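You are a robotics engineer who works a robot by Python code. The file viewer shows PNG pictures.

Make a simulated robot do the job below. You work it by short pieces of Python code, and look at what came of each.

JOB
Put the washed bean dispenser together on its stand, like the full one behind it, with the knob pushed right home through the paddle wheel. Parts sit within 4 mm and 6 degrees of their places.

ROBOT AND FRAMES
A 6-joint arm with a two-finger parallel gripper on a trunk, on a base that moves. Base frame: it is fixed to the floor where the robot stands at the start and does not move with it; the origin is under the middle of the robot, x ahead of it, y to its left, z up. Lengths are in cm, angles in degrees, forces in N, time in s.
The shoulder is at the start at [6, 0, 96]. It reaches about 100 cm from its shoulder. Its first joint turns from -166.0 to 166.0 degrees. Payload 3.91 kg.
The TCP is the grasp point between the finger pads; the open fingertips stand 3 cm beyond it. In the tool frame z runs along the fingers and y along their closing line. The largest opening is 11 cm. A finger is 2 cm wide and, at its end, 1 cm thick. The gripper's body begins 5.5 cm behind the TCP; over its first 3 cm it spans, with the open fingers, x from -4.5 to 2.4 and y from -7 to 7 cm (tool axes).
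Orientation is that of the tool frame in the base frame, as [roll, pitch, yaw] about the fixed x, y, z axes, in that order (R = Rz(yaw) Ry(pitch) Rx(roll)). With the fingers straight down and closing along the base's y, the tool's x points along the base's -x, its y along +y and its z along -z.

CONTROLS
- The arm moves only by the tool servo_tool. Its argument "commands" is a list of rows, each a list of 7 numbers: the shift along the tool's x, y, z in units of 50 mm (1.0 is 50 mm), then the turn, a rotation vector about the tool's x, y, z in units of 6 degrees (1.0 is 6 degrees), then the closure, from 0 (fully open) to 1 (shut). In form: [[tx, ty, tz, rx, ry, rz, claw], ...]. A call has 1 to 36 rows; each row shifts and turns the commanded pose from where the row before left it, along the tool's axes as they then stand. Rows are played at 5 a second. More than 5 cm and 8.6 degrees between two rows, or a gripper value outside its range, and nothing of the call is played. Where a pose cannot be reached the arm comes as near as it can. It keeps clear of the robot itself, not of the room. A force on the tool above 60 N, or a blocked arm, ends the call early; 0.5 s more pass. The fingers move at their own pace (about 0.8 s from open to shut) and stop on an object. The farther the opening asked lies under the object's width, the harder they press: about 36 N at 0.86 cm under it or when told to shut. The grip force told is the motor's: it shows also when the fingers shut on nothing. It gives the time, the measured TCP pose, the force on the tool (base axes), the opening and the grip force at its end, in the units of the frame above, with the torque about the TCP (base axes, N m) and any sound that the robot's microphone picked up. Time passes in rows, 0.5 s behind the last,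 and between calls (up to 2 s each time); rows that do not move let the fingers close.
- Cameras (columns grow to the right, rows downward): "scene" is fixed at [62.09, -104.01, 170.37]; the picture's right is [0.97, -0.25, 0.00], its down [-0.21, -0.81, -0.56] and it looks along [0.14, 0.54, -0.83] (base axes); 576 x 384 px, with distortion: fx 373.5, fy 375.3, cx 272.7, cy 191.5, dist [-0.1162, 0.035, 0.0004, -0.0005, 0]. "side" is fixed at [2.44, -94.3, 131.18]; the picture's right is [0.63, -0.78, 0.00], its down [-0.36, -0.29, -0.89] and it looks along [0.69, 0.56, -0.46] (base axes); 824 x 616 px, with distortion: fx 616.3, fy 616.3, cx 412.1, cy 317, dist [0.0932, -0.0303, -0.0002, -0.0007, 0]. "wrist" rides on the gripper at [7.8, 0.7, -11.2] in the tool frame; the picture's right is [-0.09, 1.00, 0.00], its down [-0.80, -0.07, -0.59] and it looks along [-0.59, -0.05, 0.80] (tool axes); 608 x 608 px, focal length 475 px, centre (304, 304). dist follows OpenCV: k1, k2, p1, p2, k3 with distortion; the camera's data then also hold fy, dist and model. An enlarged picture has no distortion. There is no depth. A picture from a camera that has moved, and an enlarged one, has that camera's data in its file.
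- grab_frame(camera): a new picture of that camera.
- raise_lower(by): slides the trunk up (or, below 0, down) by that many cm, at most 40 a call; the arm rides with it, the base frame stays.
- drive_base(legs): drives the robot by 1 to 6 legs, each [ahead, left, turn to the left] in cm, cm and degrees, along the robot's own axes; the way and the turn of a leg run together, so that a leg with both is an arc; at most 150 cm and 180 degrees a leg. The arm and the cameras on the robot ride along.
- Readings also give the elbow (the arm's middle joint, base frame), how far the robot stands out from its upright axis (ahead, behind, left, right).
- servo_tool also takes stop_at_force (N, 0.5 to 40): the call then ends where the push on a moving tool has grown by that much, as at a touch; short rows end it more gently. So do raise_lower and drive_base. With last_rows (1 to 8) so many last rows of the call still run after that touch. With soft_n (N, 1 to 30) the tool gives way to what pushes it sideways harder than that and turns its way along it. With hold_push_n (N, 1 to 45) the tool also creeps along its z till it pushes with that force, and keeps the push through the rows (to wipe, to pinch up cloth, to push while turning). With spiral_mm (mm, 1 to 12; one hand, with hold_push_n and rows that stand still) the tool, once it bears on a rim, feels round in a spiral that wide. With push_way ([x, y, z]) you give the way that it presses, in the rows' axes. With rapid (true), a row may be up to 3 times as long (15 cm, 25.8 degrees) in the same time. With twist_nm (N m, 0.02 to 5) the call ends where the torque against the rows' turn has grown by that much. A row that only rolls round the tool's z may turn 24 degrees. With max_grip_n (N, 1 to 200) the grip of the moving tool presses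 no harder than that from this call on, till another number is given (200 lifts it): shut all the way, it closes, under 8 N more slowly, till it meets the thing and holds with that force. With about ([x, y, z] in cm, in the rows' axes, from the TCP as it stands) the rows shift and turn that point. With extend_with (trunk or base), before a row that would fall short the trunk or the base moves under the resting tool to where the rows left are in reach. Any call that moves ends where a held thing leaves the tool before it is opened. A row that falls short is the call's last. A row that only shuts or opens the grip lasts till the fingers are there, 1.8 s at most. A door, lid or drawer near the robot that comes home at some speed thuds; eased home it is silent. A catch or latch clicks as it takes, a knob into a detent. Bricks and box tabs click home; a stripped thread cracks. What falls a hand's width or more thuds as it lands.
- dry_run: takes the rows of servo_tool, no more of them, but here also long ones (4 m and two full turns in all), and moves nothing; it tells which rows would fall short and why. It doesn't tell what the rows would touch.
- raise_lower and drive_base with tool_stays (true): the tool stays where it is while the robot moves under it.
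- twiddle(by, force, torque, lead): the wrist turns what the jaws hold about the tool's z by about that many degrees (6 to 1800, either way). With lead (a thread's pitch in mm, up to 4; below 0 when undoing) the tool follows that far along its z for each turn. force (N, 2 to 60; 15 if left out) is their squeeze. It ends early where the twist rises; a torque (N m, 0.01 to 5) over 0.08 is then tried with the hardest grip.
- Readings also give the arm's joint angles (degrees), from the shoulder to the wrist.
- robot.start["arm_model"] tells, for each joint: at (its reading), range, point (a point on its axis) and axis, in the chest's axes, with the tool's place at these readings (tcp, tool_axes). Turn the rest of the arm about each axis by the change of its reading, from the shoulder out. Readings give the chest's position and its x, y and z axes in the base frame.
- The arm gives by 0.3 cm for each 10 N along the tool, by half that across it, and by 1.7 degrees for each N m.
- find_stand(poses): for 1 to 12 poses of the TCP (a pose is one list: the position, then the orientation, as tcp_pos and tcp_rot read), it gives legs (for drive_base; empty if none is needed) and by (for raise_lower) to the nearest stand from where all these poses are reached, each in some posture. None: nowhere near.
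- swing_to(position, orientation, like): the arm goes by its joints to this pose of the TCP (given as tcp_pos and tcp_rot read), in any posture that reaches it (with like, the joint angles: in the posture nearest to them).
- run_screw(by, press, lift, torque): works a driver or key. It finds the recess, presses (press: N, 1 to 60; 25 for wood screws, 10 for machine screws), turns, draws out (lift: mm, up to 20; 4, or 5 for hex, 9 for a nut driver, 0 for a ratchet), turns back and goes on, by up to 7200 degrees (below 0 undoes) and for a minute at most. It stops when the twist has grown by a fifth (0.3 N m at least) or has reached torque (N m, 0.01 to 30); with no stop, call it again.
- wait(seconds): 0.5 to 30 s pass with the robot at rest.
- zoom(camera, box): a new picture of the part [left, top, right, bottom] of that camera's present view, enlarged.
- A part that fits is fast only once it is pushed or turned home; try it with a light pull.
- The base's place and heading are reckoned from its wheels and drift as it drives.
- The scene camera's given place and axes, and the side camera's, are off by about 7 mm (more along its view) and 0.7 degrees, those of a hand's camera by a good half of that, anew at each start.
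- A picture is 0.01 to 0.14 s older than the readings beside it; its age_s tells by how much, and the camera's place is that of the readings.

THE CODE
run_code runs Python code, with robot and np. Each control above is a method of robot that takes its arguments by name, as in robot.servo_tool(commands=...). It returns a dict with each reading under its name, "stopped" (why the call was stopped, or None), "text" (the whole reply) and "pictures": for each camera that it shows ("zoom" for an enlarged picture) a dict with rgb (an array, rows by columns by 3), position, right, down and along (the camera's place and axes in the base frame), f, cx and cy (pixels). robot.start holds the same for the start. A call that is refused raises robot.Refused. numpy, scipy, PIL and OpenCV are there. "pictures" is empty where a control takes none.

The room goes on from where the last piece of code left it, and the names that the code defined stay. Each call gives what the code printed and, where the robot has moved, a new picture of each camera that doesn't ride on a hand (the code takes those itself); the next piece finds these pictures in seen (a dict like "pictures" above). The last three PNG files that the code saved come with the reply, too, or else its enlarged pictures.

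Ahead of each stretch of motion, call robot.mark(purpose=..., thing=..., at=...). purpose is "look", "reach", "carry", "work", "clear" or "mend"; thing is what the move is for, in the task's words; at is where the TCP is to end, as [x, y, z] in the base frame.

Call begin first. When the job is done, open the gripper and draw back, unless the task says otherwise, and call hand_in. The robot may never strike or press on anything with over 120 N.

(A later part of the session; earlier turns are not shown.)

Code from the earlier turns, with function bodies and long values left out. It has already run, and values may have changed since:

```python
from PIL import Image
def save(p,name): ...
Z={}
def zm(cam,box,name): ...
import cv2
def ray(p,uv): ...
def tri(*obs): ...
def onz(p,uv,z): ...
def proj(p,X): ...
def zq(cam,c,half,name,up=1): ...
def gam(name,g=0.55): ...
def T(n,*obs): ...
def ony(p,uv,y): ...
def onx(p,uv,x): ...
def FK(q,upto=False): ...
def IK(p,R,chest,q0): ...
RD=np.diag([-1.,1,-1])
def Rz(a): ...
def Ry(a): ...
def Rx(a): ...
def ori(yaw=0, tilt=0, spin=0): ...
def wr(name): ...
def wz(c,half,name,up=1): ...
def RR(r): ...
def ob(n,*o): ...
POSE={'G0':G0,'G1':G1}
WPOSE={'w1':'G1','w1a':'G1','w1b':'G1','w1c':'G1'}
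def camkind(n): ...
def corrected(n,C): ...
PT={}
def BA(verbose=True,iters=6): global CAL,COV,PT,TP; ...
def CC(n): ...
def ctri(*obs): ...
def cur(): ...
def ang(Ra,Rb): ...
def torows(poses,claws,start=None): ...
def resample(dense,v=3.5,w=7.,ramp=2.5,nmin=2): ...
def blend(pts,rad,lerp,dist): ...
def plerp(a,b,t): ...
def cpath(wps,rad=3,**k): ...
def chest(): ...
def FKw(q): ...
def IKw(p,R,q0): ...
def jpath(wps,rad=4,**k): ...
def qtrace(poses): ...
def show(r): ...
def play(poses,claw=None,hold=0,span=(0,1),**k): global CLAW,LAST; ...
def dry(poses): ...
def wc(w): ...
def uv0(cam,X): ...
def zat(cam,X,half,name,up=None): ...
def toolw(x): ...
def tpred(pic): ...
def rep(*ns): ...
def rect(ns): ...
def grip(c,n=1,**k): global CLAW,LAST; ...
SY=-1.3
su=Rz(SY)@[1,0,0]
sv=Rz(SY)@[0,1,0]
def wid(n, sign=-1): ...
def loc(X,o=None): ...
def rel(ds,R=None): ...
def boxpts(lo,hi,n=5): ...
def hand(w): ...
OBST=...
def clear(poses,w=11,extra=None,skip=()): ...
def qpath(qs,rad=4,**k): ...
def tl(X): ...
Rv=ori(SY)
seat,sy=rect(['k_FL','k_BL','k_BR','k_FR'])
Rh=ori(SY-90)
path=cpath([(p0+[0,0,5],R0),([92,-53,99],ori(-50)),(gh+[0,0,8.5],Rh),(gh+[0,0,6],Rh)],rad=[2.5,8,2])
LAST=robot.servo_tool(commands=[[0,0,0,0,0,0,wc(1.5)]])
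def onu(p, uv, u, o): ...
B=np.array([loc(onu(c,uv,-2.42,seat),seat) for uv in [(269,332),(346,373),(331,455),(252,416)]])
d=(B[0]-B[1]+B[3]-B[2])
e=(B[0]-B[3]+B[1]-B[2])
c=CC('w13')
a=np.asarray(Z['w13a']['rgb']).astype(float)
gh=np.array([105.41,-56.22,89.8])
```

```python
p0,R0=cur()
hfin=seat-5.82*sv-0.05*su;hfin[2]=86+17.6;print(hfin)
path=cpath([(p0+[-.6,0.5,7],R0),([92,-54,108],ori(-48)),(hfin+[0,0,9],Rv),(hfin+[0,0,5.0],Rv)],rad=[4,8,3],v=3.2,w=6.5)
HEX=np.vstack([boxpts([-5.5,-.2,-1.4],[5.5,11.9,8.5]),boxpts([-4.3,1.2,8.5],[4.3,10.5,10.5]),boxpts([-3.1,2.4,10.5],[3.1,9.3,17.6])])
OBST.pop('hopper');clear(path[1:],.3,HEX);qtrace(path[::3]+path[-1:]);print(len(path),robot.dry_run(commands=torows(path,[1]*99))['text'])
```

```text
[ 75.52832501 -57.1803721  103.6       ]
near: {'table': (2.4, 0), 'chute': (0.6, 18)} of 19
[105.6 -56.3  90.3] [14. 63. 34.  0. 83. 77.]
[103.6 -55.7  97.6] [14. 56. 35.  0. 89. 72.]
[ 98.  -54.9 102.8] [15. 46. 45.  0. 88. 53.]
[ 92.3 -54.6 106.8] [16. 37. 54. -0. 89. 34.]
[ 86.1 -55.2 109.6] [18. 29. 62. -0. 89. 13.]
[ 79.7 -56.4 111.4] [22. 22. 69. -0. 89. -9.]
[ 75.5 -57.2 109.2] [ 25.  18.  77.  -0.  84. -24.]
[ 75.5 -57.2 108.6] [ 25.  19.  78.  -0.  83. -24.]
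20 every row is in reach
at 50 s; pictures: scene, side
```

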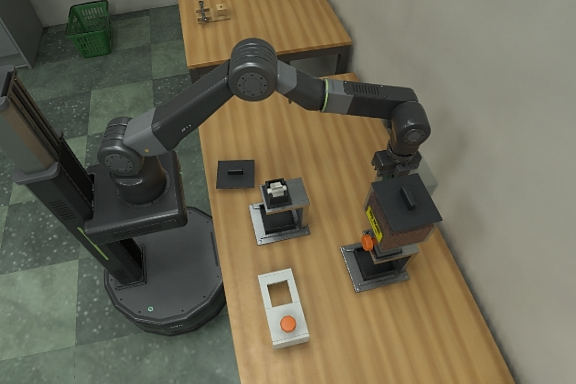

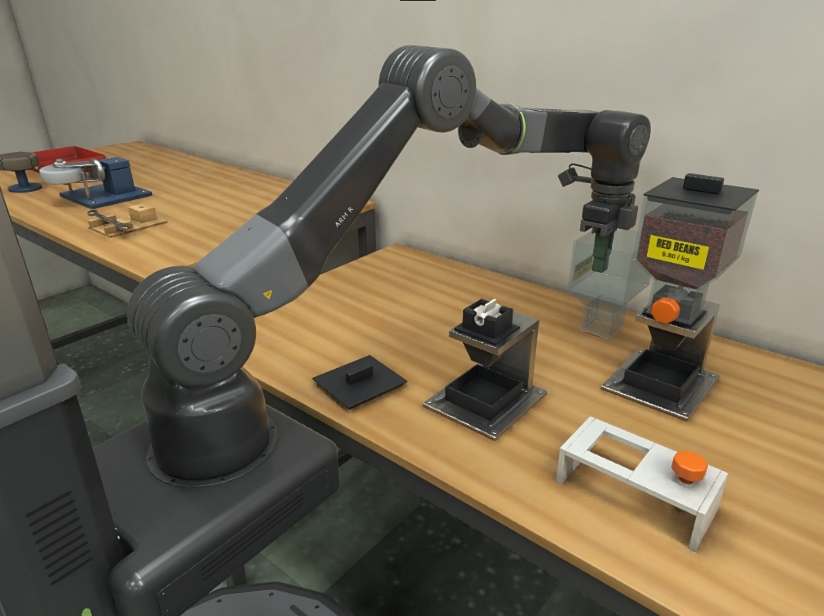

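```python
robot.mark(purpose='carry',thing='hopper',at=hfin.round(1).tolist())
play(path)
POSE['G15']=LAST
def con(name,lo=40,k=2.0):
    a=np.asarray(Z[name]['rgb']).astype(float);Image.fromarray(np.clip((a-lo)*k,0,255).astype('uint8')).save(name+'.png')
wr('w15');WPOSE['w15']='G15'
wz((420,130),110,'w15a',1.5);WPOSE['w15a']='G15';con('w15a',20,1.6)
zat('side',[75.8,-51.5,91],42,'s_g15');con('s_g15',20,1.4);zat('scene',[75.8,-51.5,93],26,'c_g15');con('c_g15',10,1.5)
```

```text
clock: 54.6
tcp_pos: [75.56, -57.23, 108.88]
tcp_rot: [-179.9, 0.0, 178.9]
wrist_force: [0.1, 1.0, -2.4]
moment: [-0.13, -0.06, 0.02]
width: 0.26
finger_force: 35.8
joint angles: [24.9, 18.7, 0.0, 77.7, -0.1, 83.5, -24.1]
elbow: [46.43, -36.21, 138.25]
joints allow a turn about the tool's z of: [190.0, -140.0]
trunk travel left (down, up): [-37.5, 16.5]
robot x, y, heading: [31.85, -32.31, 0.1]
stands out: [50.7, 28.0, 28.0, 30.3]
chest position: [32.25, -32.42, 95.83]
chest axes: [[1.0, -0.0049, -0.0007], [0.0049, 1.0, 0.0007], [0.0007, -0.0007, 1.0]]
at 55 s; pictures: scene, side, w15a.png, s_g15.png, c_g15.png
```

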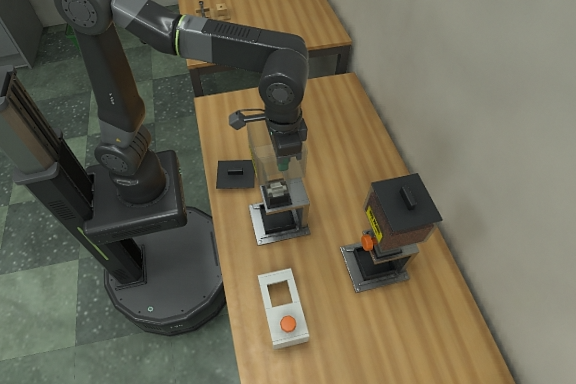

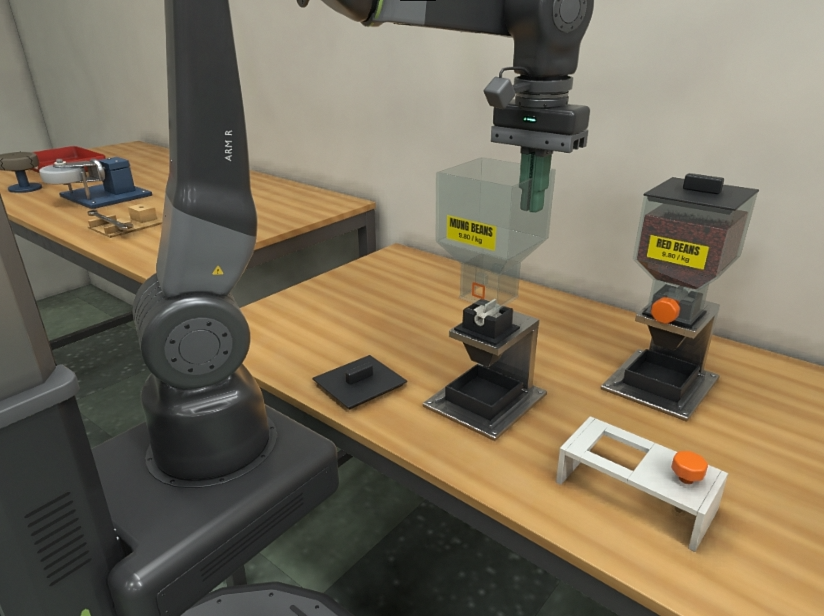

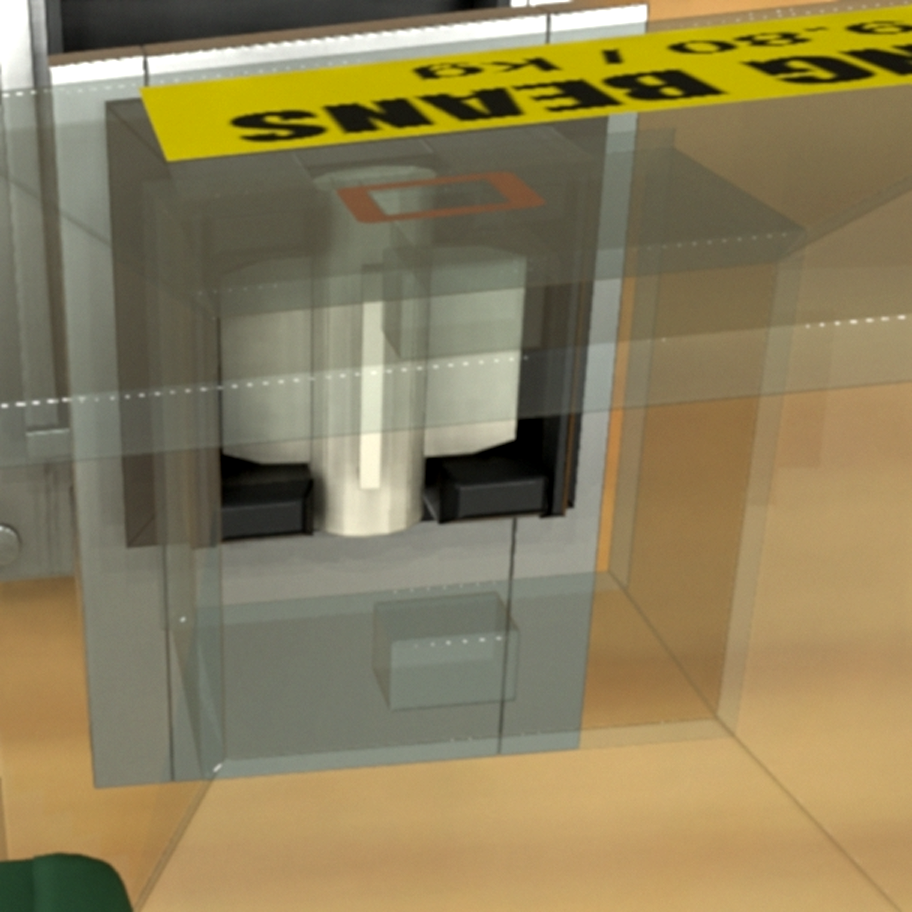

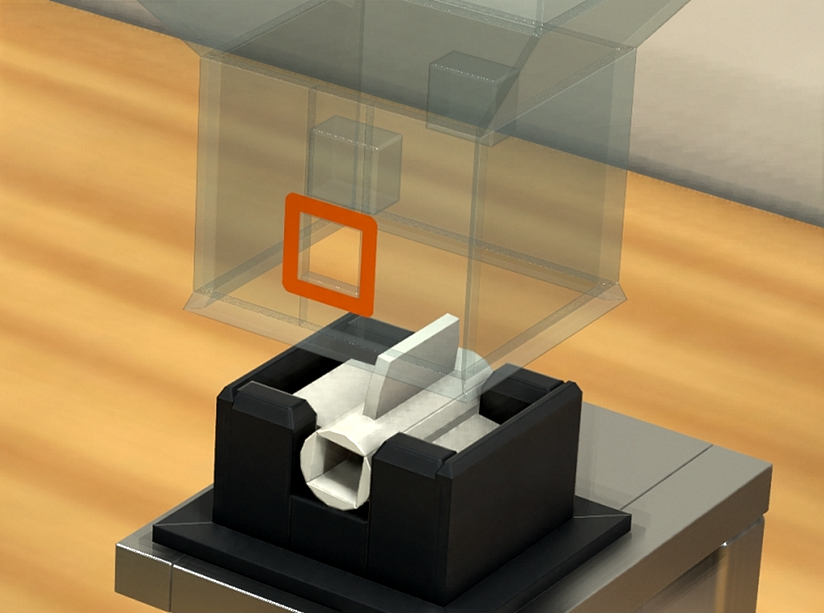

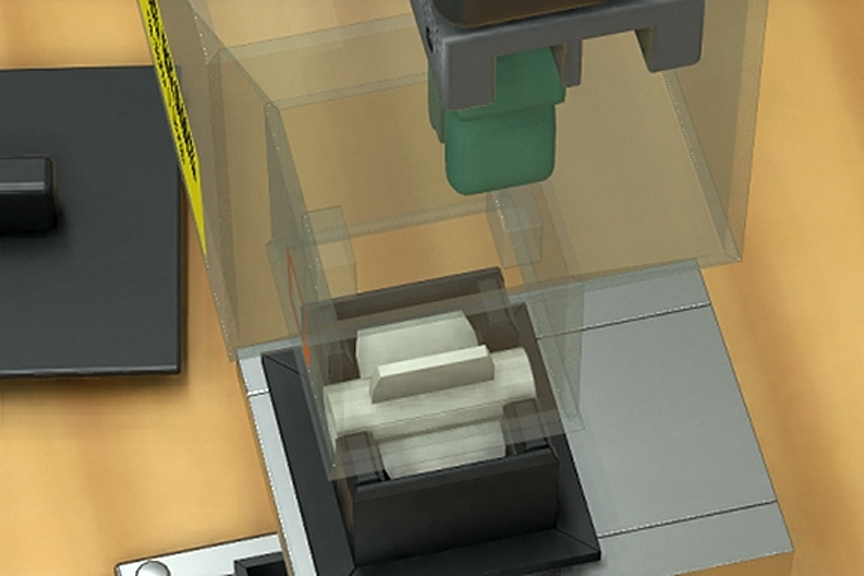

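```python
pts={'footFL':[('s_g15',(182,308)),('c_g15',(266,242)),('w15a',(675,129))],'footFR':[('s_g15',(464,402)),('c_g15',(328,481)),('w15a',(143,183))],'footBR':[('s_g15',(628,299)),('c_g15',(584,429))],
'ringTL':[('s_g15',(286,191)),('w15a',(547,205))],'ringTR':[('s_g15',(378,218)),('w15a',(358,224))],'ringBR':[('s_g15',(373,319)),('w15a',(335,189))],'ringBL':[('s_g15',(282,289)),('w15a',(509,171))],
'neckFL':[('s_g15',(199,55)),('w15a',(807,232))],'neckBR':[('s_g15',(637,48)),('w15a',(198,778))]}
for n,o in pts.items():X=ctri(*o);print(n,X,loc(X[0],seat))
zat('side',[75.8,-51.5,104],62,'s_h15');con('s_h15',40,1.7);zat('scene',[75.8,-51.5,108],34,'c_h15');con('c_h15',30,1.5);con('w15',20,1.5)
```

```text
footFL (array([ 72.57, -47.95,  91.16]), [0.0, 0.08, 0.07]) [-3.22  3.34 91.16]
footFR (array([ 72.41, -54.83,  91.16]), [0.04, 0.06, 0.05]) [-3.22 -3.54 91.16]
footBR (array([ 78.52, -54.97,  91.17]), [0.0, 0.0]) [ 2.89 -3.54 91.17]
ringTL (array([ 72.54, -50.34,  94.46]), [0.02, 0.02]) [-3.19  0.95 94.46]
ringTR (array([ 72.49, -52.53,  94.49]), [0.02, 0.02]) [-3.19 -1.24 94.49]
ringBR (array([ 72.52, -52.51,  92.28]), [0.03, 0.03]) [-3.16 -1.22 92.28]
ringBL (array([ 72.55, -50.34,  92.3 ]), [0.03, 0.03]) [-3.18  0.95 92.3 ]
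neckFL (array([ 72.63, -48.11,  96.78]), [0.01, 0.01]) [-3.15  3.18 96.78]
neckBR (array([ 78.22, -54.86,  96.8 ]), [0.02, 0.02]) [ 2.59 -3.44 96.8 ]
at 55 s; pictures: s_h15.png, c_h15.png, w15.png
```

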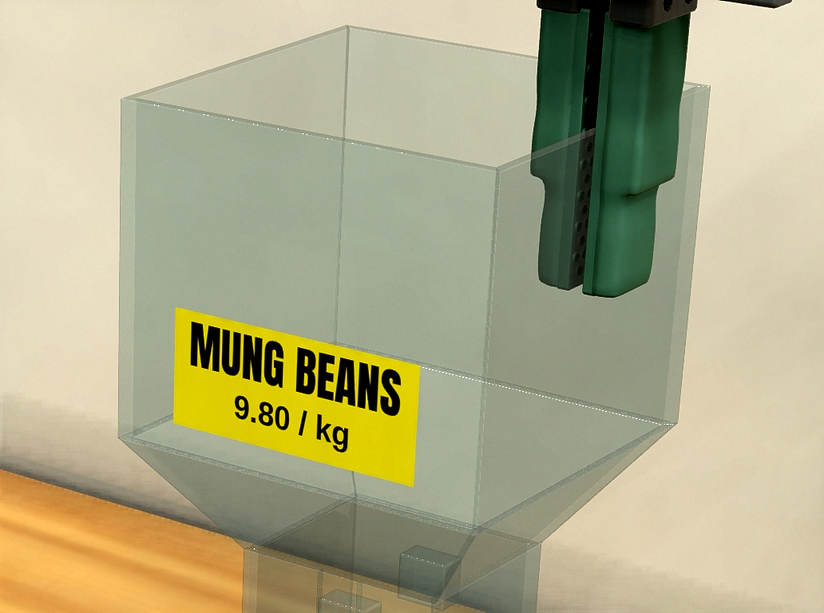

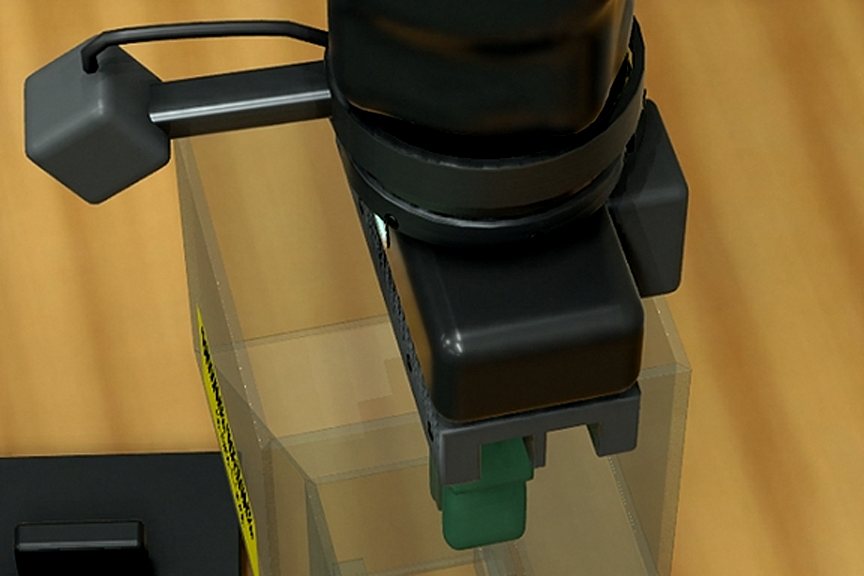

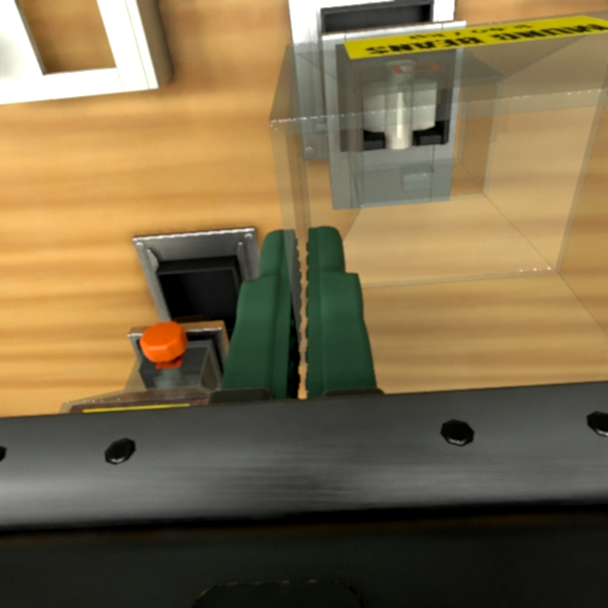

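```python
pts={'rimFR':[('s_h15',(497,168)),('w15',(270,121))],'rimBR':[('s_h15',(711,86)),('c_h15',(691,368))],'rimFL':[('s_h15',(121,98)),('c_h15',(175,137))],'midFL':[('s_h15',(118,438)),('c_h15',(196,350))],'midBR':[('s_h15',(678,424)),('c_g15',(743,260))],'midFR':[('s_h15',(476,531)),('c_g15',(230,360)),('w15',(287,44))]}
for n,o in pts.items():X=ctri(*o);print(n,X,loc(X[0],seat))
```

```text
rimFR (array([ 69.82, -57.25, 110.25]), [0.01, 0.01]) [ -5.76  -6.02 110.25]
rimBR (array([ 80.96, -57.47, 110.11]), [0.02, 0.02]) [  5.39  -5.99 110.11]
rimFL (array([ 70.06, -45.74, 109.94]), [0.36, 0.36]) [ -5.78   5.49 109.94]
midFL (array([ 70.26, -45.31, 100.25]), [0.03, 0.03]) [ -5.59   5.93 100.25]
midBR (array([ 81.  , -57.48, 100.28]), [0.01, 0.01]) [  5.43  -6.   100.28]
midFR (array([ 69.92, -57.32, 100.46]), [0.02, 0.08, 0.09]) [ -5.65  -6.09 100.46]
at 55 s; pictures: none, as the robot has not moved
```

```python
dz=[.15,.6,1.1,1.6,2.05,2.5,2.95,3.4,3.85,4.3,4.7,5.0,5.17,5.25]
play(rel([(.16,.09,-d) for d in dz],ori(SY+.1)),stop_at_force=8,hold=2)
zat('side',[75.8,-51.5,89],36,'s_g16');con('s_g16',10,1.4);zat('scene',[75.8,-51.5,89],20,'c_g16');con('c_g16',10,1.6)
```

```text
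clock: 58.0
tcp_pos: [75.64, -57.13, 103.71]
tcp_rot: [-180.0, 0.1, 178.8]
wrist_force: [0.5, 0.2, 1.4]
mean force: [1.06, 0.36, 0.69]
moment: [-0.03, 0.01, -0.03]
width: 0.26
finger_force: 35.6
joint angles: [24.9, 20.9, 0.0, 83.4, 0.1, 75.6, -24.0]
elbow: [47.73, -37.14, 137.92]
joints allow a turn about the tool's z of: [190.0, -140.0]
trunk travel left (down, up): [-37.5, 16.5]
robot x, y, heading: [31.85, -32.31, 0.1]
stands out: [51.2, 28.0, 28.0, 30.2]
chest position: [32.25, -32.42, 95.83]
chest axes: [[1.0, -0.0049, -0.0007], [0.0049, 1.0, 0.0006], [0.0007, -0.0006, 1.0]]
at 58 s; pictures: scene, side, s_g16.png, c_g16.png
```

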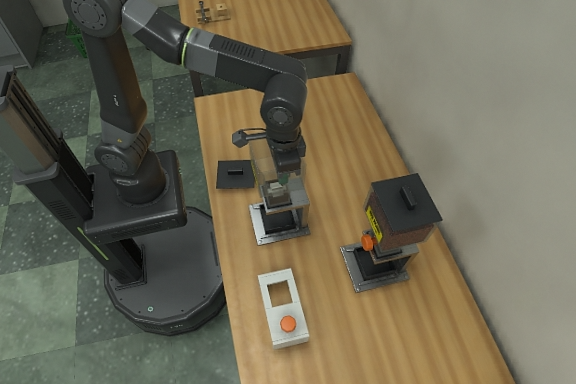

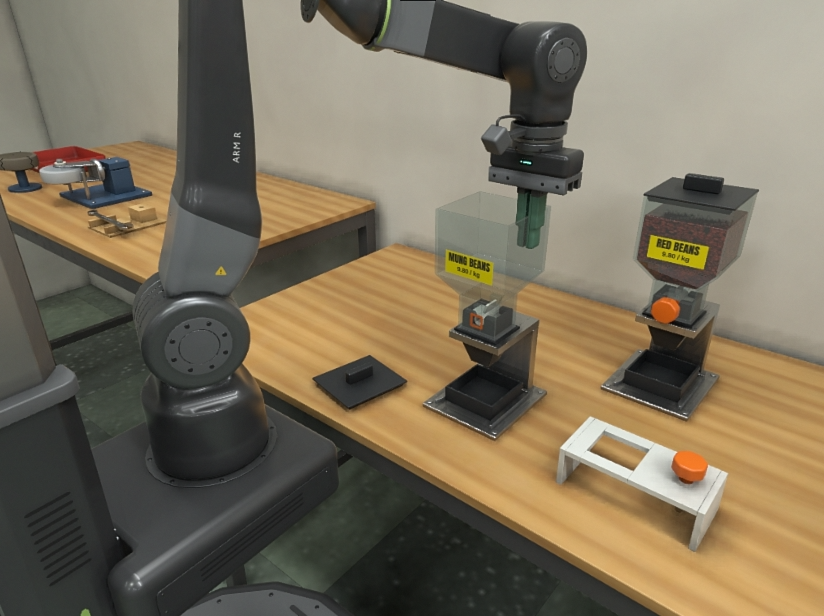

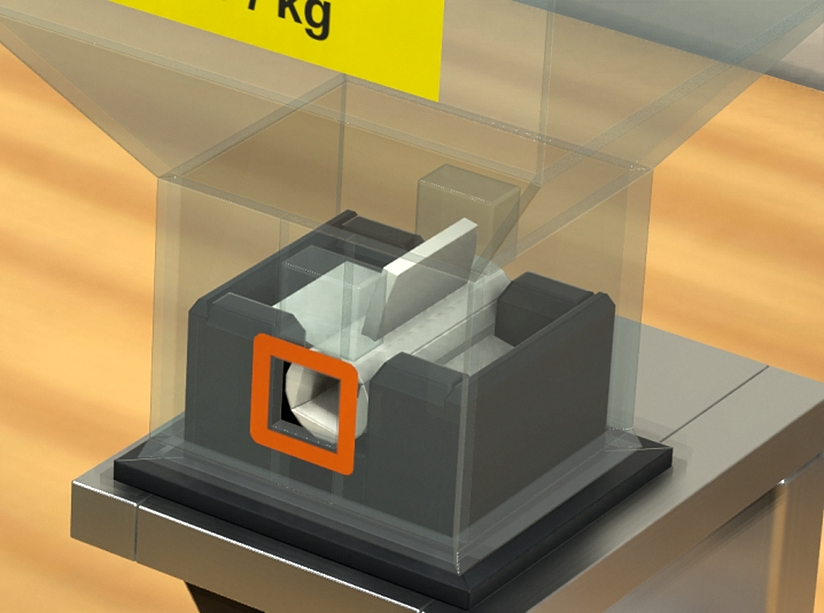

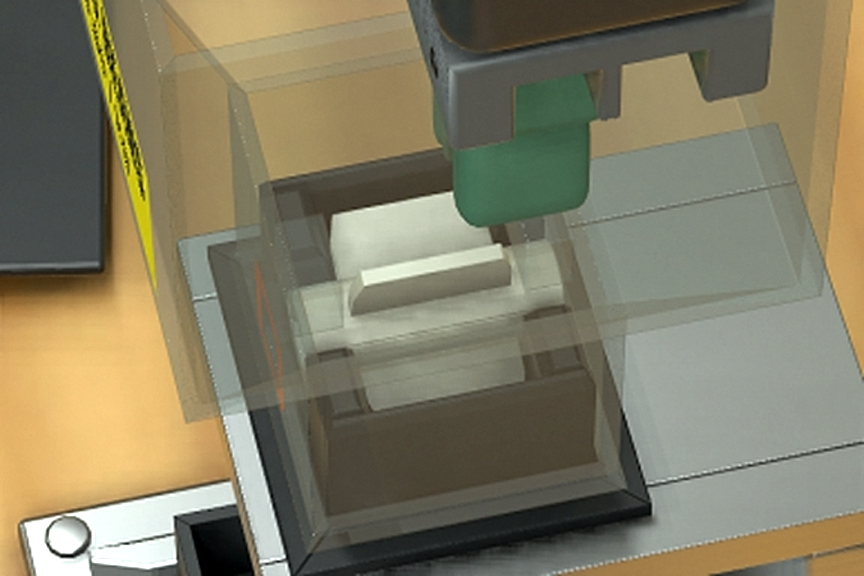

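```python
# knob: fit an octagonal prism to its outlines
def outline(n):
    a=np.asarray(Z[n]['rgb']).astype(int);m=((a[...,0]>1.75*a[...,1])&(a[...,0]>2.8*a[...,2])&(a[...,0]>120)).astype('uint8')
    m=cv2.morphologyEx(m,cv2.MORPH_CLOSE,np.ones((7,7)));cs,_=cv2.findContours(m,cv2.RETR_EXTERNAL,cv2.CHAIN_APPROX_NONE)
    return max(cs,key=cv2.contourArea)[:,0,:].astype(float)
print('top',ctri(('c_knob',(436,272)),('s_knob',(388,136)),('w6b',(424,515))))
c=CC('c_knob')
V=np.array([onz(c,uv,81.0) for uv in [(452,105),(568,168),(602,296),(550,417),(424,444),(304,375),(269,258),(337,133)]]);kc=V.mean(0)
print(kc,[ (round(float(np.hypot(*(v-kc)[:2])),2),round(float(np.degrees(np.arctan2(*(v-kc)[1::-1]))%45),1)) for v in V])
print('front vertex',ctri(('s_knob',(383,251)),('c_knob',(415,475))),ctri(('s_knob',(463,246)),('c_knob',(540,447))))
rep('rack_FL')
o,d=ray(CC('s_knob'),(315,455));t=((kc-o)[:2]@d[:2])/(d[:2]@d[:2]);print('shaft end',o+t*d)
zq('side',(668,309),20,'s_fk');zq('scene',(372,243),11,'c_fk',1.5);zq('side',(678,500),16,'s_shaft');gam('s_shaft',.6)
```

```text
top (array([ 70.09, -83.82,  80.76]), [0.04, 0.02, 0.04])
[ 70.125 -83.885  81.   ] [(1.87, 24.5), (1.89, 23.5), (1.85, 22.9), (1.97, 23.8), (1.85, 24.6), (1.89, 21.6), (1.91, 25.6), (1.92, 21.3)]
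front vertex (array([ 69.52, -84.82,  78.38]), [0.52, 0.52]) (array([ 70.99, -85.42,  78.23]), [0.04, 0.04])
rack_FL [ 65.95 -69.29  77.95] [0.08 0.06 0.09]
shaft end [ 70.13284794 -83.9339794   72.3683928 ]
at 58 s; pictures: s_fk.png, c_fk.png, s_shaft.png
```

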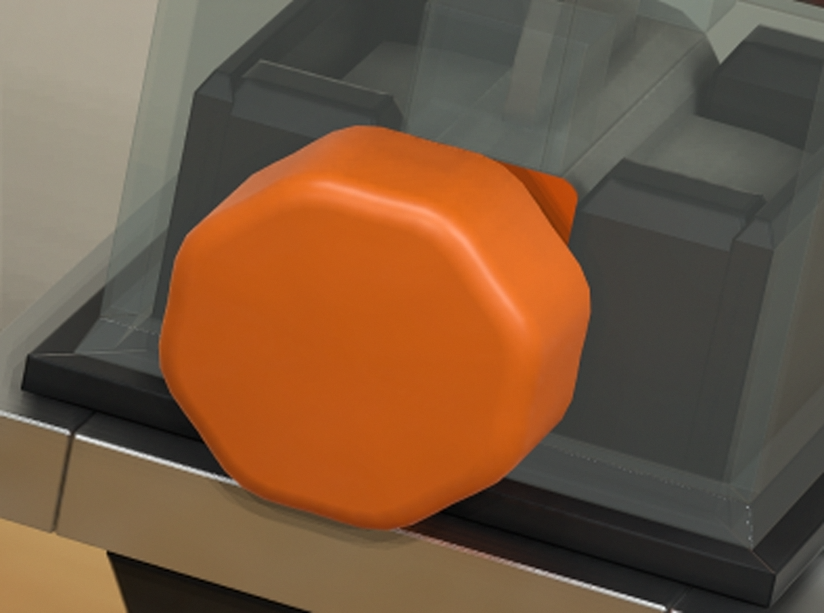

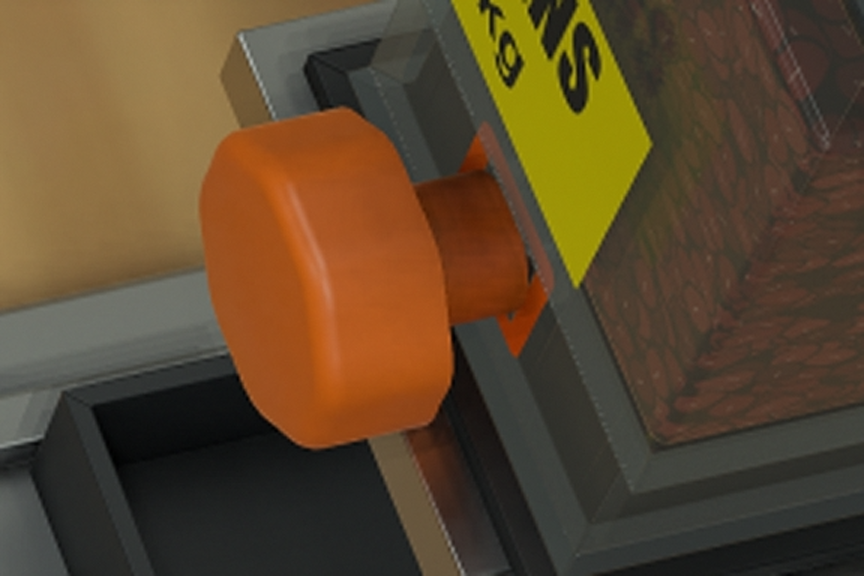

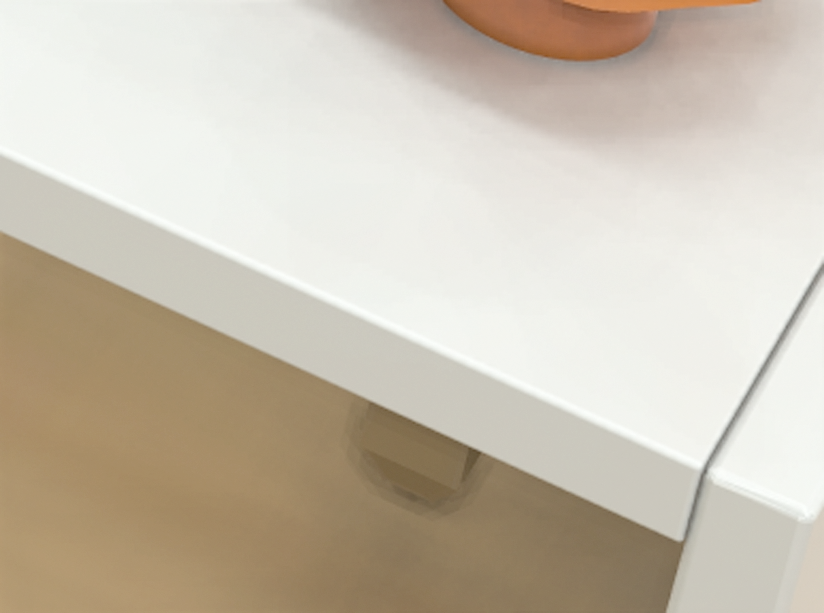

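```python
OBST['hop']=([70.1,-57.5,95],[81.4,-45.3,105.0]);OBST['funnel']=([71.5,-56,93],[80,-46.8,95]);OBST['chute']=([72.6,-54.8,85.6],[78.8,-48,93])
OBST['knob']=([68.2,-85.8,78],[72,-81.9,80.9])
kc=np.array([70.1,-83.85,80.8]);gk=np.array([70.1,-83.85,81.9])
robot.mark(purpose='clear',thing='hopper',at=[75.6,-57.1,110.5])
LAST=robot.servo_tool(commands=[[0,0,0,0,0,0,wc(1.8)]]);CLAW=wc(1.8);show(LAST)
p0,R0=cur()
path=cpath([(p0+[0,0,8.0],Rv),([73,-70,106],Rv),(gk+[0,0,10],Rv),(gk+[0,0,4.2],Rv)],rad=[2.2,6,5])
for p,R in path[:8]:print(p.round(1))
clear(path[2:],4.5)
```

```text
{'stopped': None, 'tcp_pos': [75.67, -57.05, 103.55], 'tcp_rot': [179.9, 0.1, 178.8], 'wrist_force': [0.5, -0.7, 0.2], 'moment': [0.01, 0.02, -0.01], 'width': 1.77, 'finger_force': 0.2, 'joint angles': [24.8, 20.9, 0.0, 83.6, 0.1, 75.4, -23.9], 'chest position': [32.24, -32.42, 95.83]}
[ 75.7 -57.  104.2]
[ 75.7 -57.  106.3]
[ 75.7 -57.1 109.7]
[ 75.2 -59.6 110.5]
[ 74.5 -62.6 109.2]
[ 73.9 -65.7 107.8]
[ 73.3 -68.6 106.2]
[ 72.7 -71.4 104.3]
near: {'knob': (2.2, 13), 'hop': (1.7, 0)} of 14
at 59 s; pictures: scene, side
```

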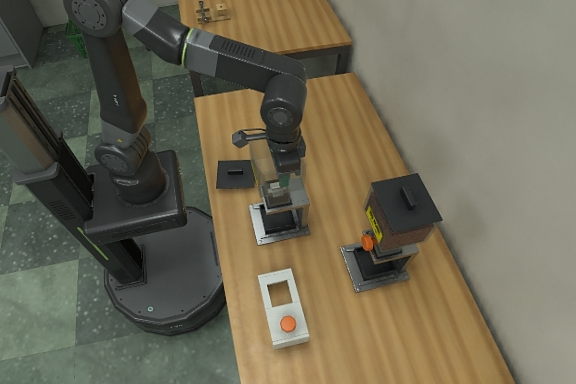

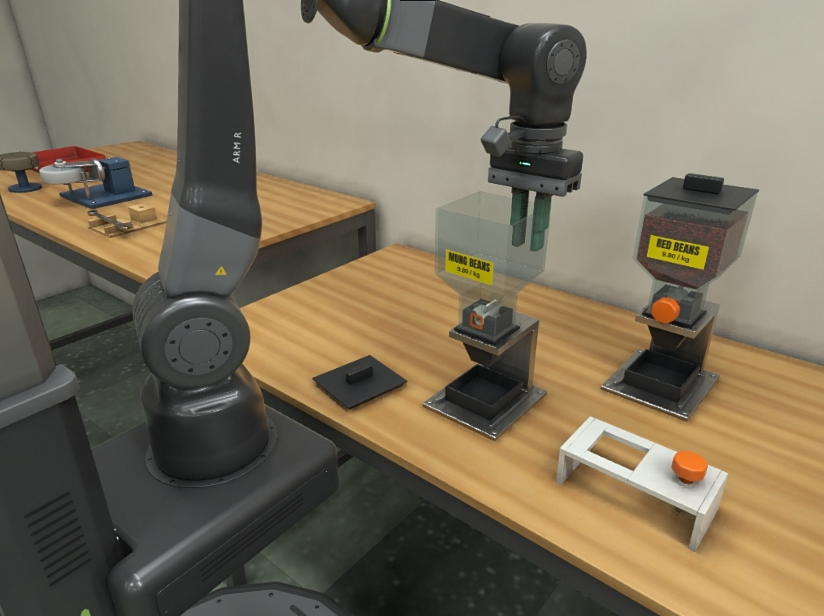

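```python
robot.mark(purpose='reach',thing='knob',at=gk.round(1).tolist())
play(path,claw=wc(5.2),span=(.3,.75))
POSE['G17']=LAST
wz((304,190),110,'w17a',1.5);WPOSE['w17a']='G17'
zat('side',[75.8,-51.5,89],30,'s_g17');con('s_g17',10,1.4);zat('side',kc+[0,0,2],45,'s_k17')
```

```text
clock: 62.3
tcp_pos: [70.0, -84.12, 85.97]
tcp_rot: [-179.9, -0.5, 178.5]
wrist_force: [-0.4, 0.2, -0.2]
moment: [0.04, 0.01, -0.01]
width: 5.18
finger_force: 0.1
joint angles: [51.8, 50.8, 0.0, 65.6, -0.5, 63.8, -50.4]
elbow: [56.85, -56.18, 126.99]
joints allow a turn about the tool's z of: [220.0, -120.0]
trunk travel left (down, up): [-37.5, 16.5]
robot x, y, heading: [31.85, -32.31, 0.1]
stands out: [48.9, 28.0, 28.0, 57.2]
chest position: [32.17, -32.48, 96.04]
chest axes: [[1.0, -0.0049, -0.0009], [0.0049, 1.0, 0.0019], [0.0009, -0.0019, 1.0]]
at 62 s; pictures: scene, side, w17a.png, s_g17.png, s_k17.png
```

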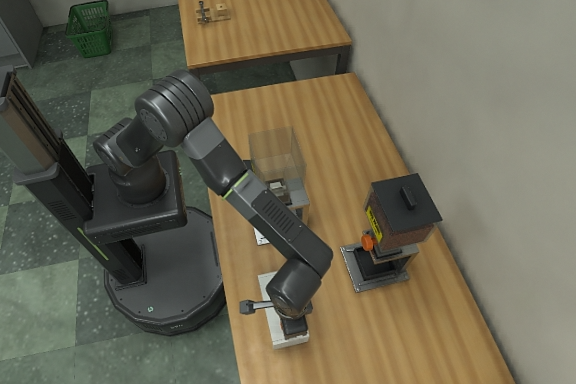

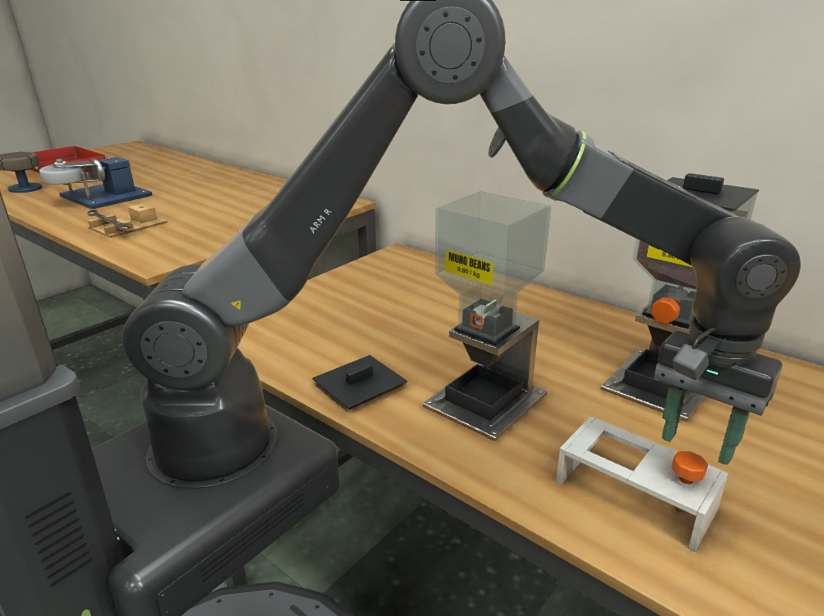

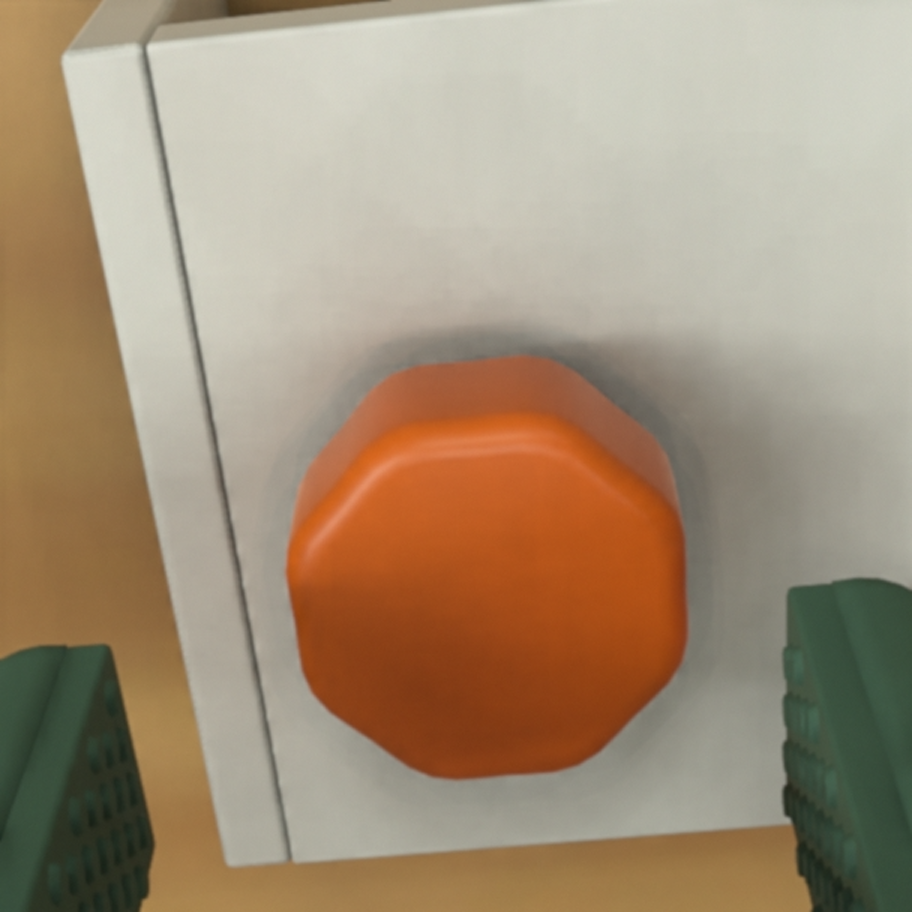

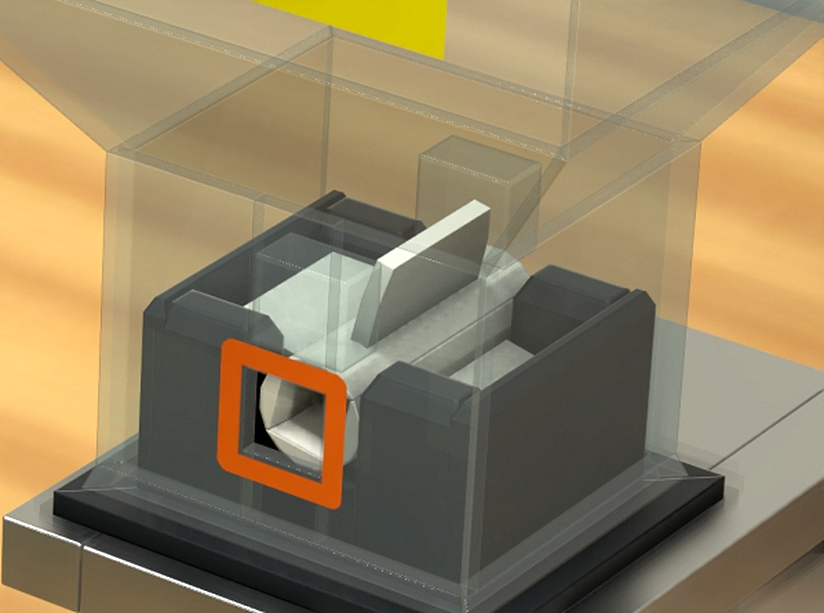

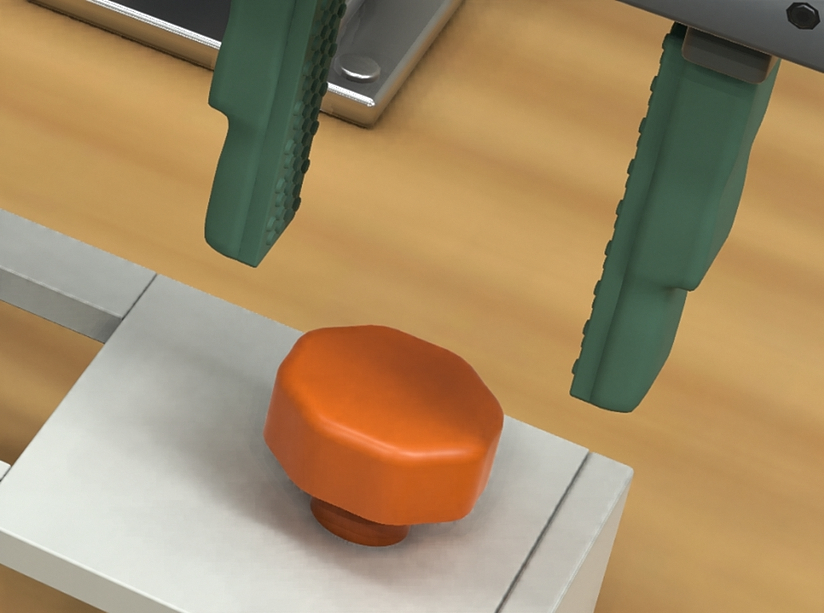

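```python
print('knob',ctri(('w17a',(489,598)),('s_k17',(389,393)),('c_knob',(436,272))))
c=CC('s_g17')
Rg=np.array([loc(onu(c,uv,-2.93,seat),seat) for uv in [(242,364),(326,390),(320,482),(237,453)]]);print('hole',Rg,Rg.mean(0))
print('bore corners',[loc(onu(c,uv,-2.42,seat),seat) for uv in [(268,433),(286,360),(349,401),(335,472)]])
print('paddle',[loc(ony(c,uv,-51.8),seat) for uv in [(385,264),(482,205)]], proj(CC('s_g17'),onu(CC('s_w13'),(252,416),-2.42,seat)),proj(CC('s_g17'),onu(CC('s_w13'),(346,373),-2.42,seat)))
bore=seat-2.42*su-0.1*sv;bore[2]=88.24
def Rk(roll=8.2,pitch=0,yaw=0):return Rz(SY+yaw)@Ry(pitch)@Rx(roll)@Ry(-90)@Rz(180)@RD
print(Rk().round(2))
for d in (11.5,8,3.5):print(d,IKw(bore-d*su,Rk(),[70,60,0,140,107,96,-20]).round(0))
```

```text
knob (array([ 70.09, -83.8 ,  80.78]), [0.06, 0.03, 0.04])
hole [[-2.93  0.83 88.93]
 [-2.93 -0.64 88.99]
 [-2.93 -0.62 87.46]
 [-2.93  0.85 87.45]] [-2.93    0.105  88.2075]
bore corners [array([-2.42,  0.66, 87.63]), array([-2.42,  0.41, 88.93]), array([-2.42, -0.72, 88.62]), array([-2.42, -0.54, 87.39])]
paddle [array([-1.25, -0.47, 90.32]), array([ 1.44, -0.4 , 90.25])] [271.64822511 430.72780183] [353.10584897 393.46527177]
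[[-0.   -0.02  1.  ]
 [-0.14 -0.99 -0.02]
 [ 0.99 -0.14 -0.  ]]
11.5 [ 83.  59.   0. 128.  98.  91.   1.]
8 [ 75.  58.   0. 127. 106.  91.   3.]
3.5 [ 66.  56.   0. 125. 115.  91.   7.]
at 62 s; pictures: none, as the robot has not moved
```

```python
gk=np.array([70.08,-83.86,81.9])
robot.mark(purpose='reach',thing='knob',at=gk.round(1).tolist())
play(cpath([(gk,ori(SY,-.1))],v=1.6,ramp=2));grip(1.0)
POSE['G18']=LAST
wz((304,250),110,'w18a',1.5);WPOSE['w18a']='G18'
zat('side',kc+[0,0,0],45,'s_k18')
```

```text
clock: 63.8
tcp_pos: [70.1, -83.95, 82.15]
tcp_rot: [-179.8, 0.0, 178.5]
wrist_force: [-0.9, 0.1, -0.1]
moment: [-0.01, -0.04, -0.03]
width: 5.18
finger_force: 0.1
joint angles: [51.6, 53.7, 0.0, 67.4, -0.2, 58.7, -50.3]
elbow: [57.65, -57.22, 125.37]
joints allow a turn about the tool's z of: [220.0, -120.0]
trunk travel left (down, up): [-37.5, 16.5]
robot x, y, heading: [31.85, -32.31, 0.1]
stands out: [48.9, 28.0, 28.0, 56.9]
chest position: [32.16, -32.47, 96.04]
chest axes: [[1.0, -0.0049, -0.0008], [0.0049, 1.0, 0.0018], [0.0008, -0.0018, 1.0]]
clock: 65.1
tcp_pos: [70.05, -83.93, 82.18]
tcp_rot: [-179.8, 0.3, 178.9]
wrist_force: [-0.4, -0.5, 0.8]
mean force: [-0.09, 0.22, -0.09]
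moment: [0.01, 0.01, -0.01]
width: 3.54
finger_force: 35.7
joint angles: [51.8, 53.5, 0.0, 67.5, 0.1, 58.6, -51.0]
elbow: [57.85, -57.21, 125.55]
joints allow a turn about the tool's z of: [220.0, -120.0]
trunk travel left (down, up): [-37.5, 16.5]
robot x, y, heading: [31.85, -32.31, 0.1]
stands out: [48.8, 28.0, 28.0, 56.9]
chest position: [32.16, -32.47, 96.04]
chest axes: [[1.0, -0.0049, -0.0008], [0.0049, 1.0, 0.0019], [0.0008, -0.0019, 1.0]]
at 65 s; pictures: scene, side, w18a.png, s_k18.png
```

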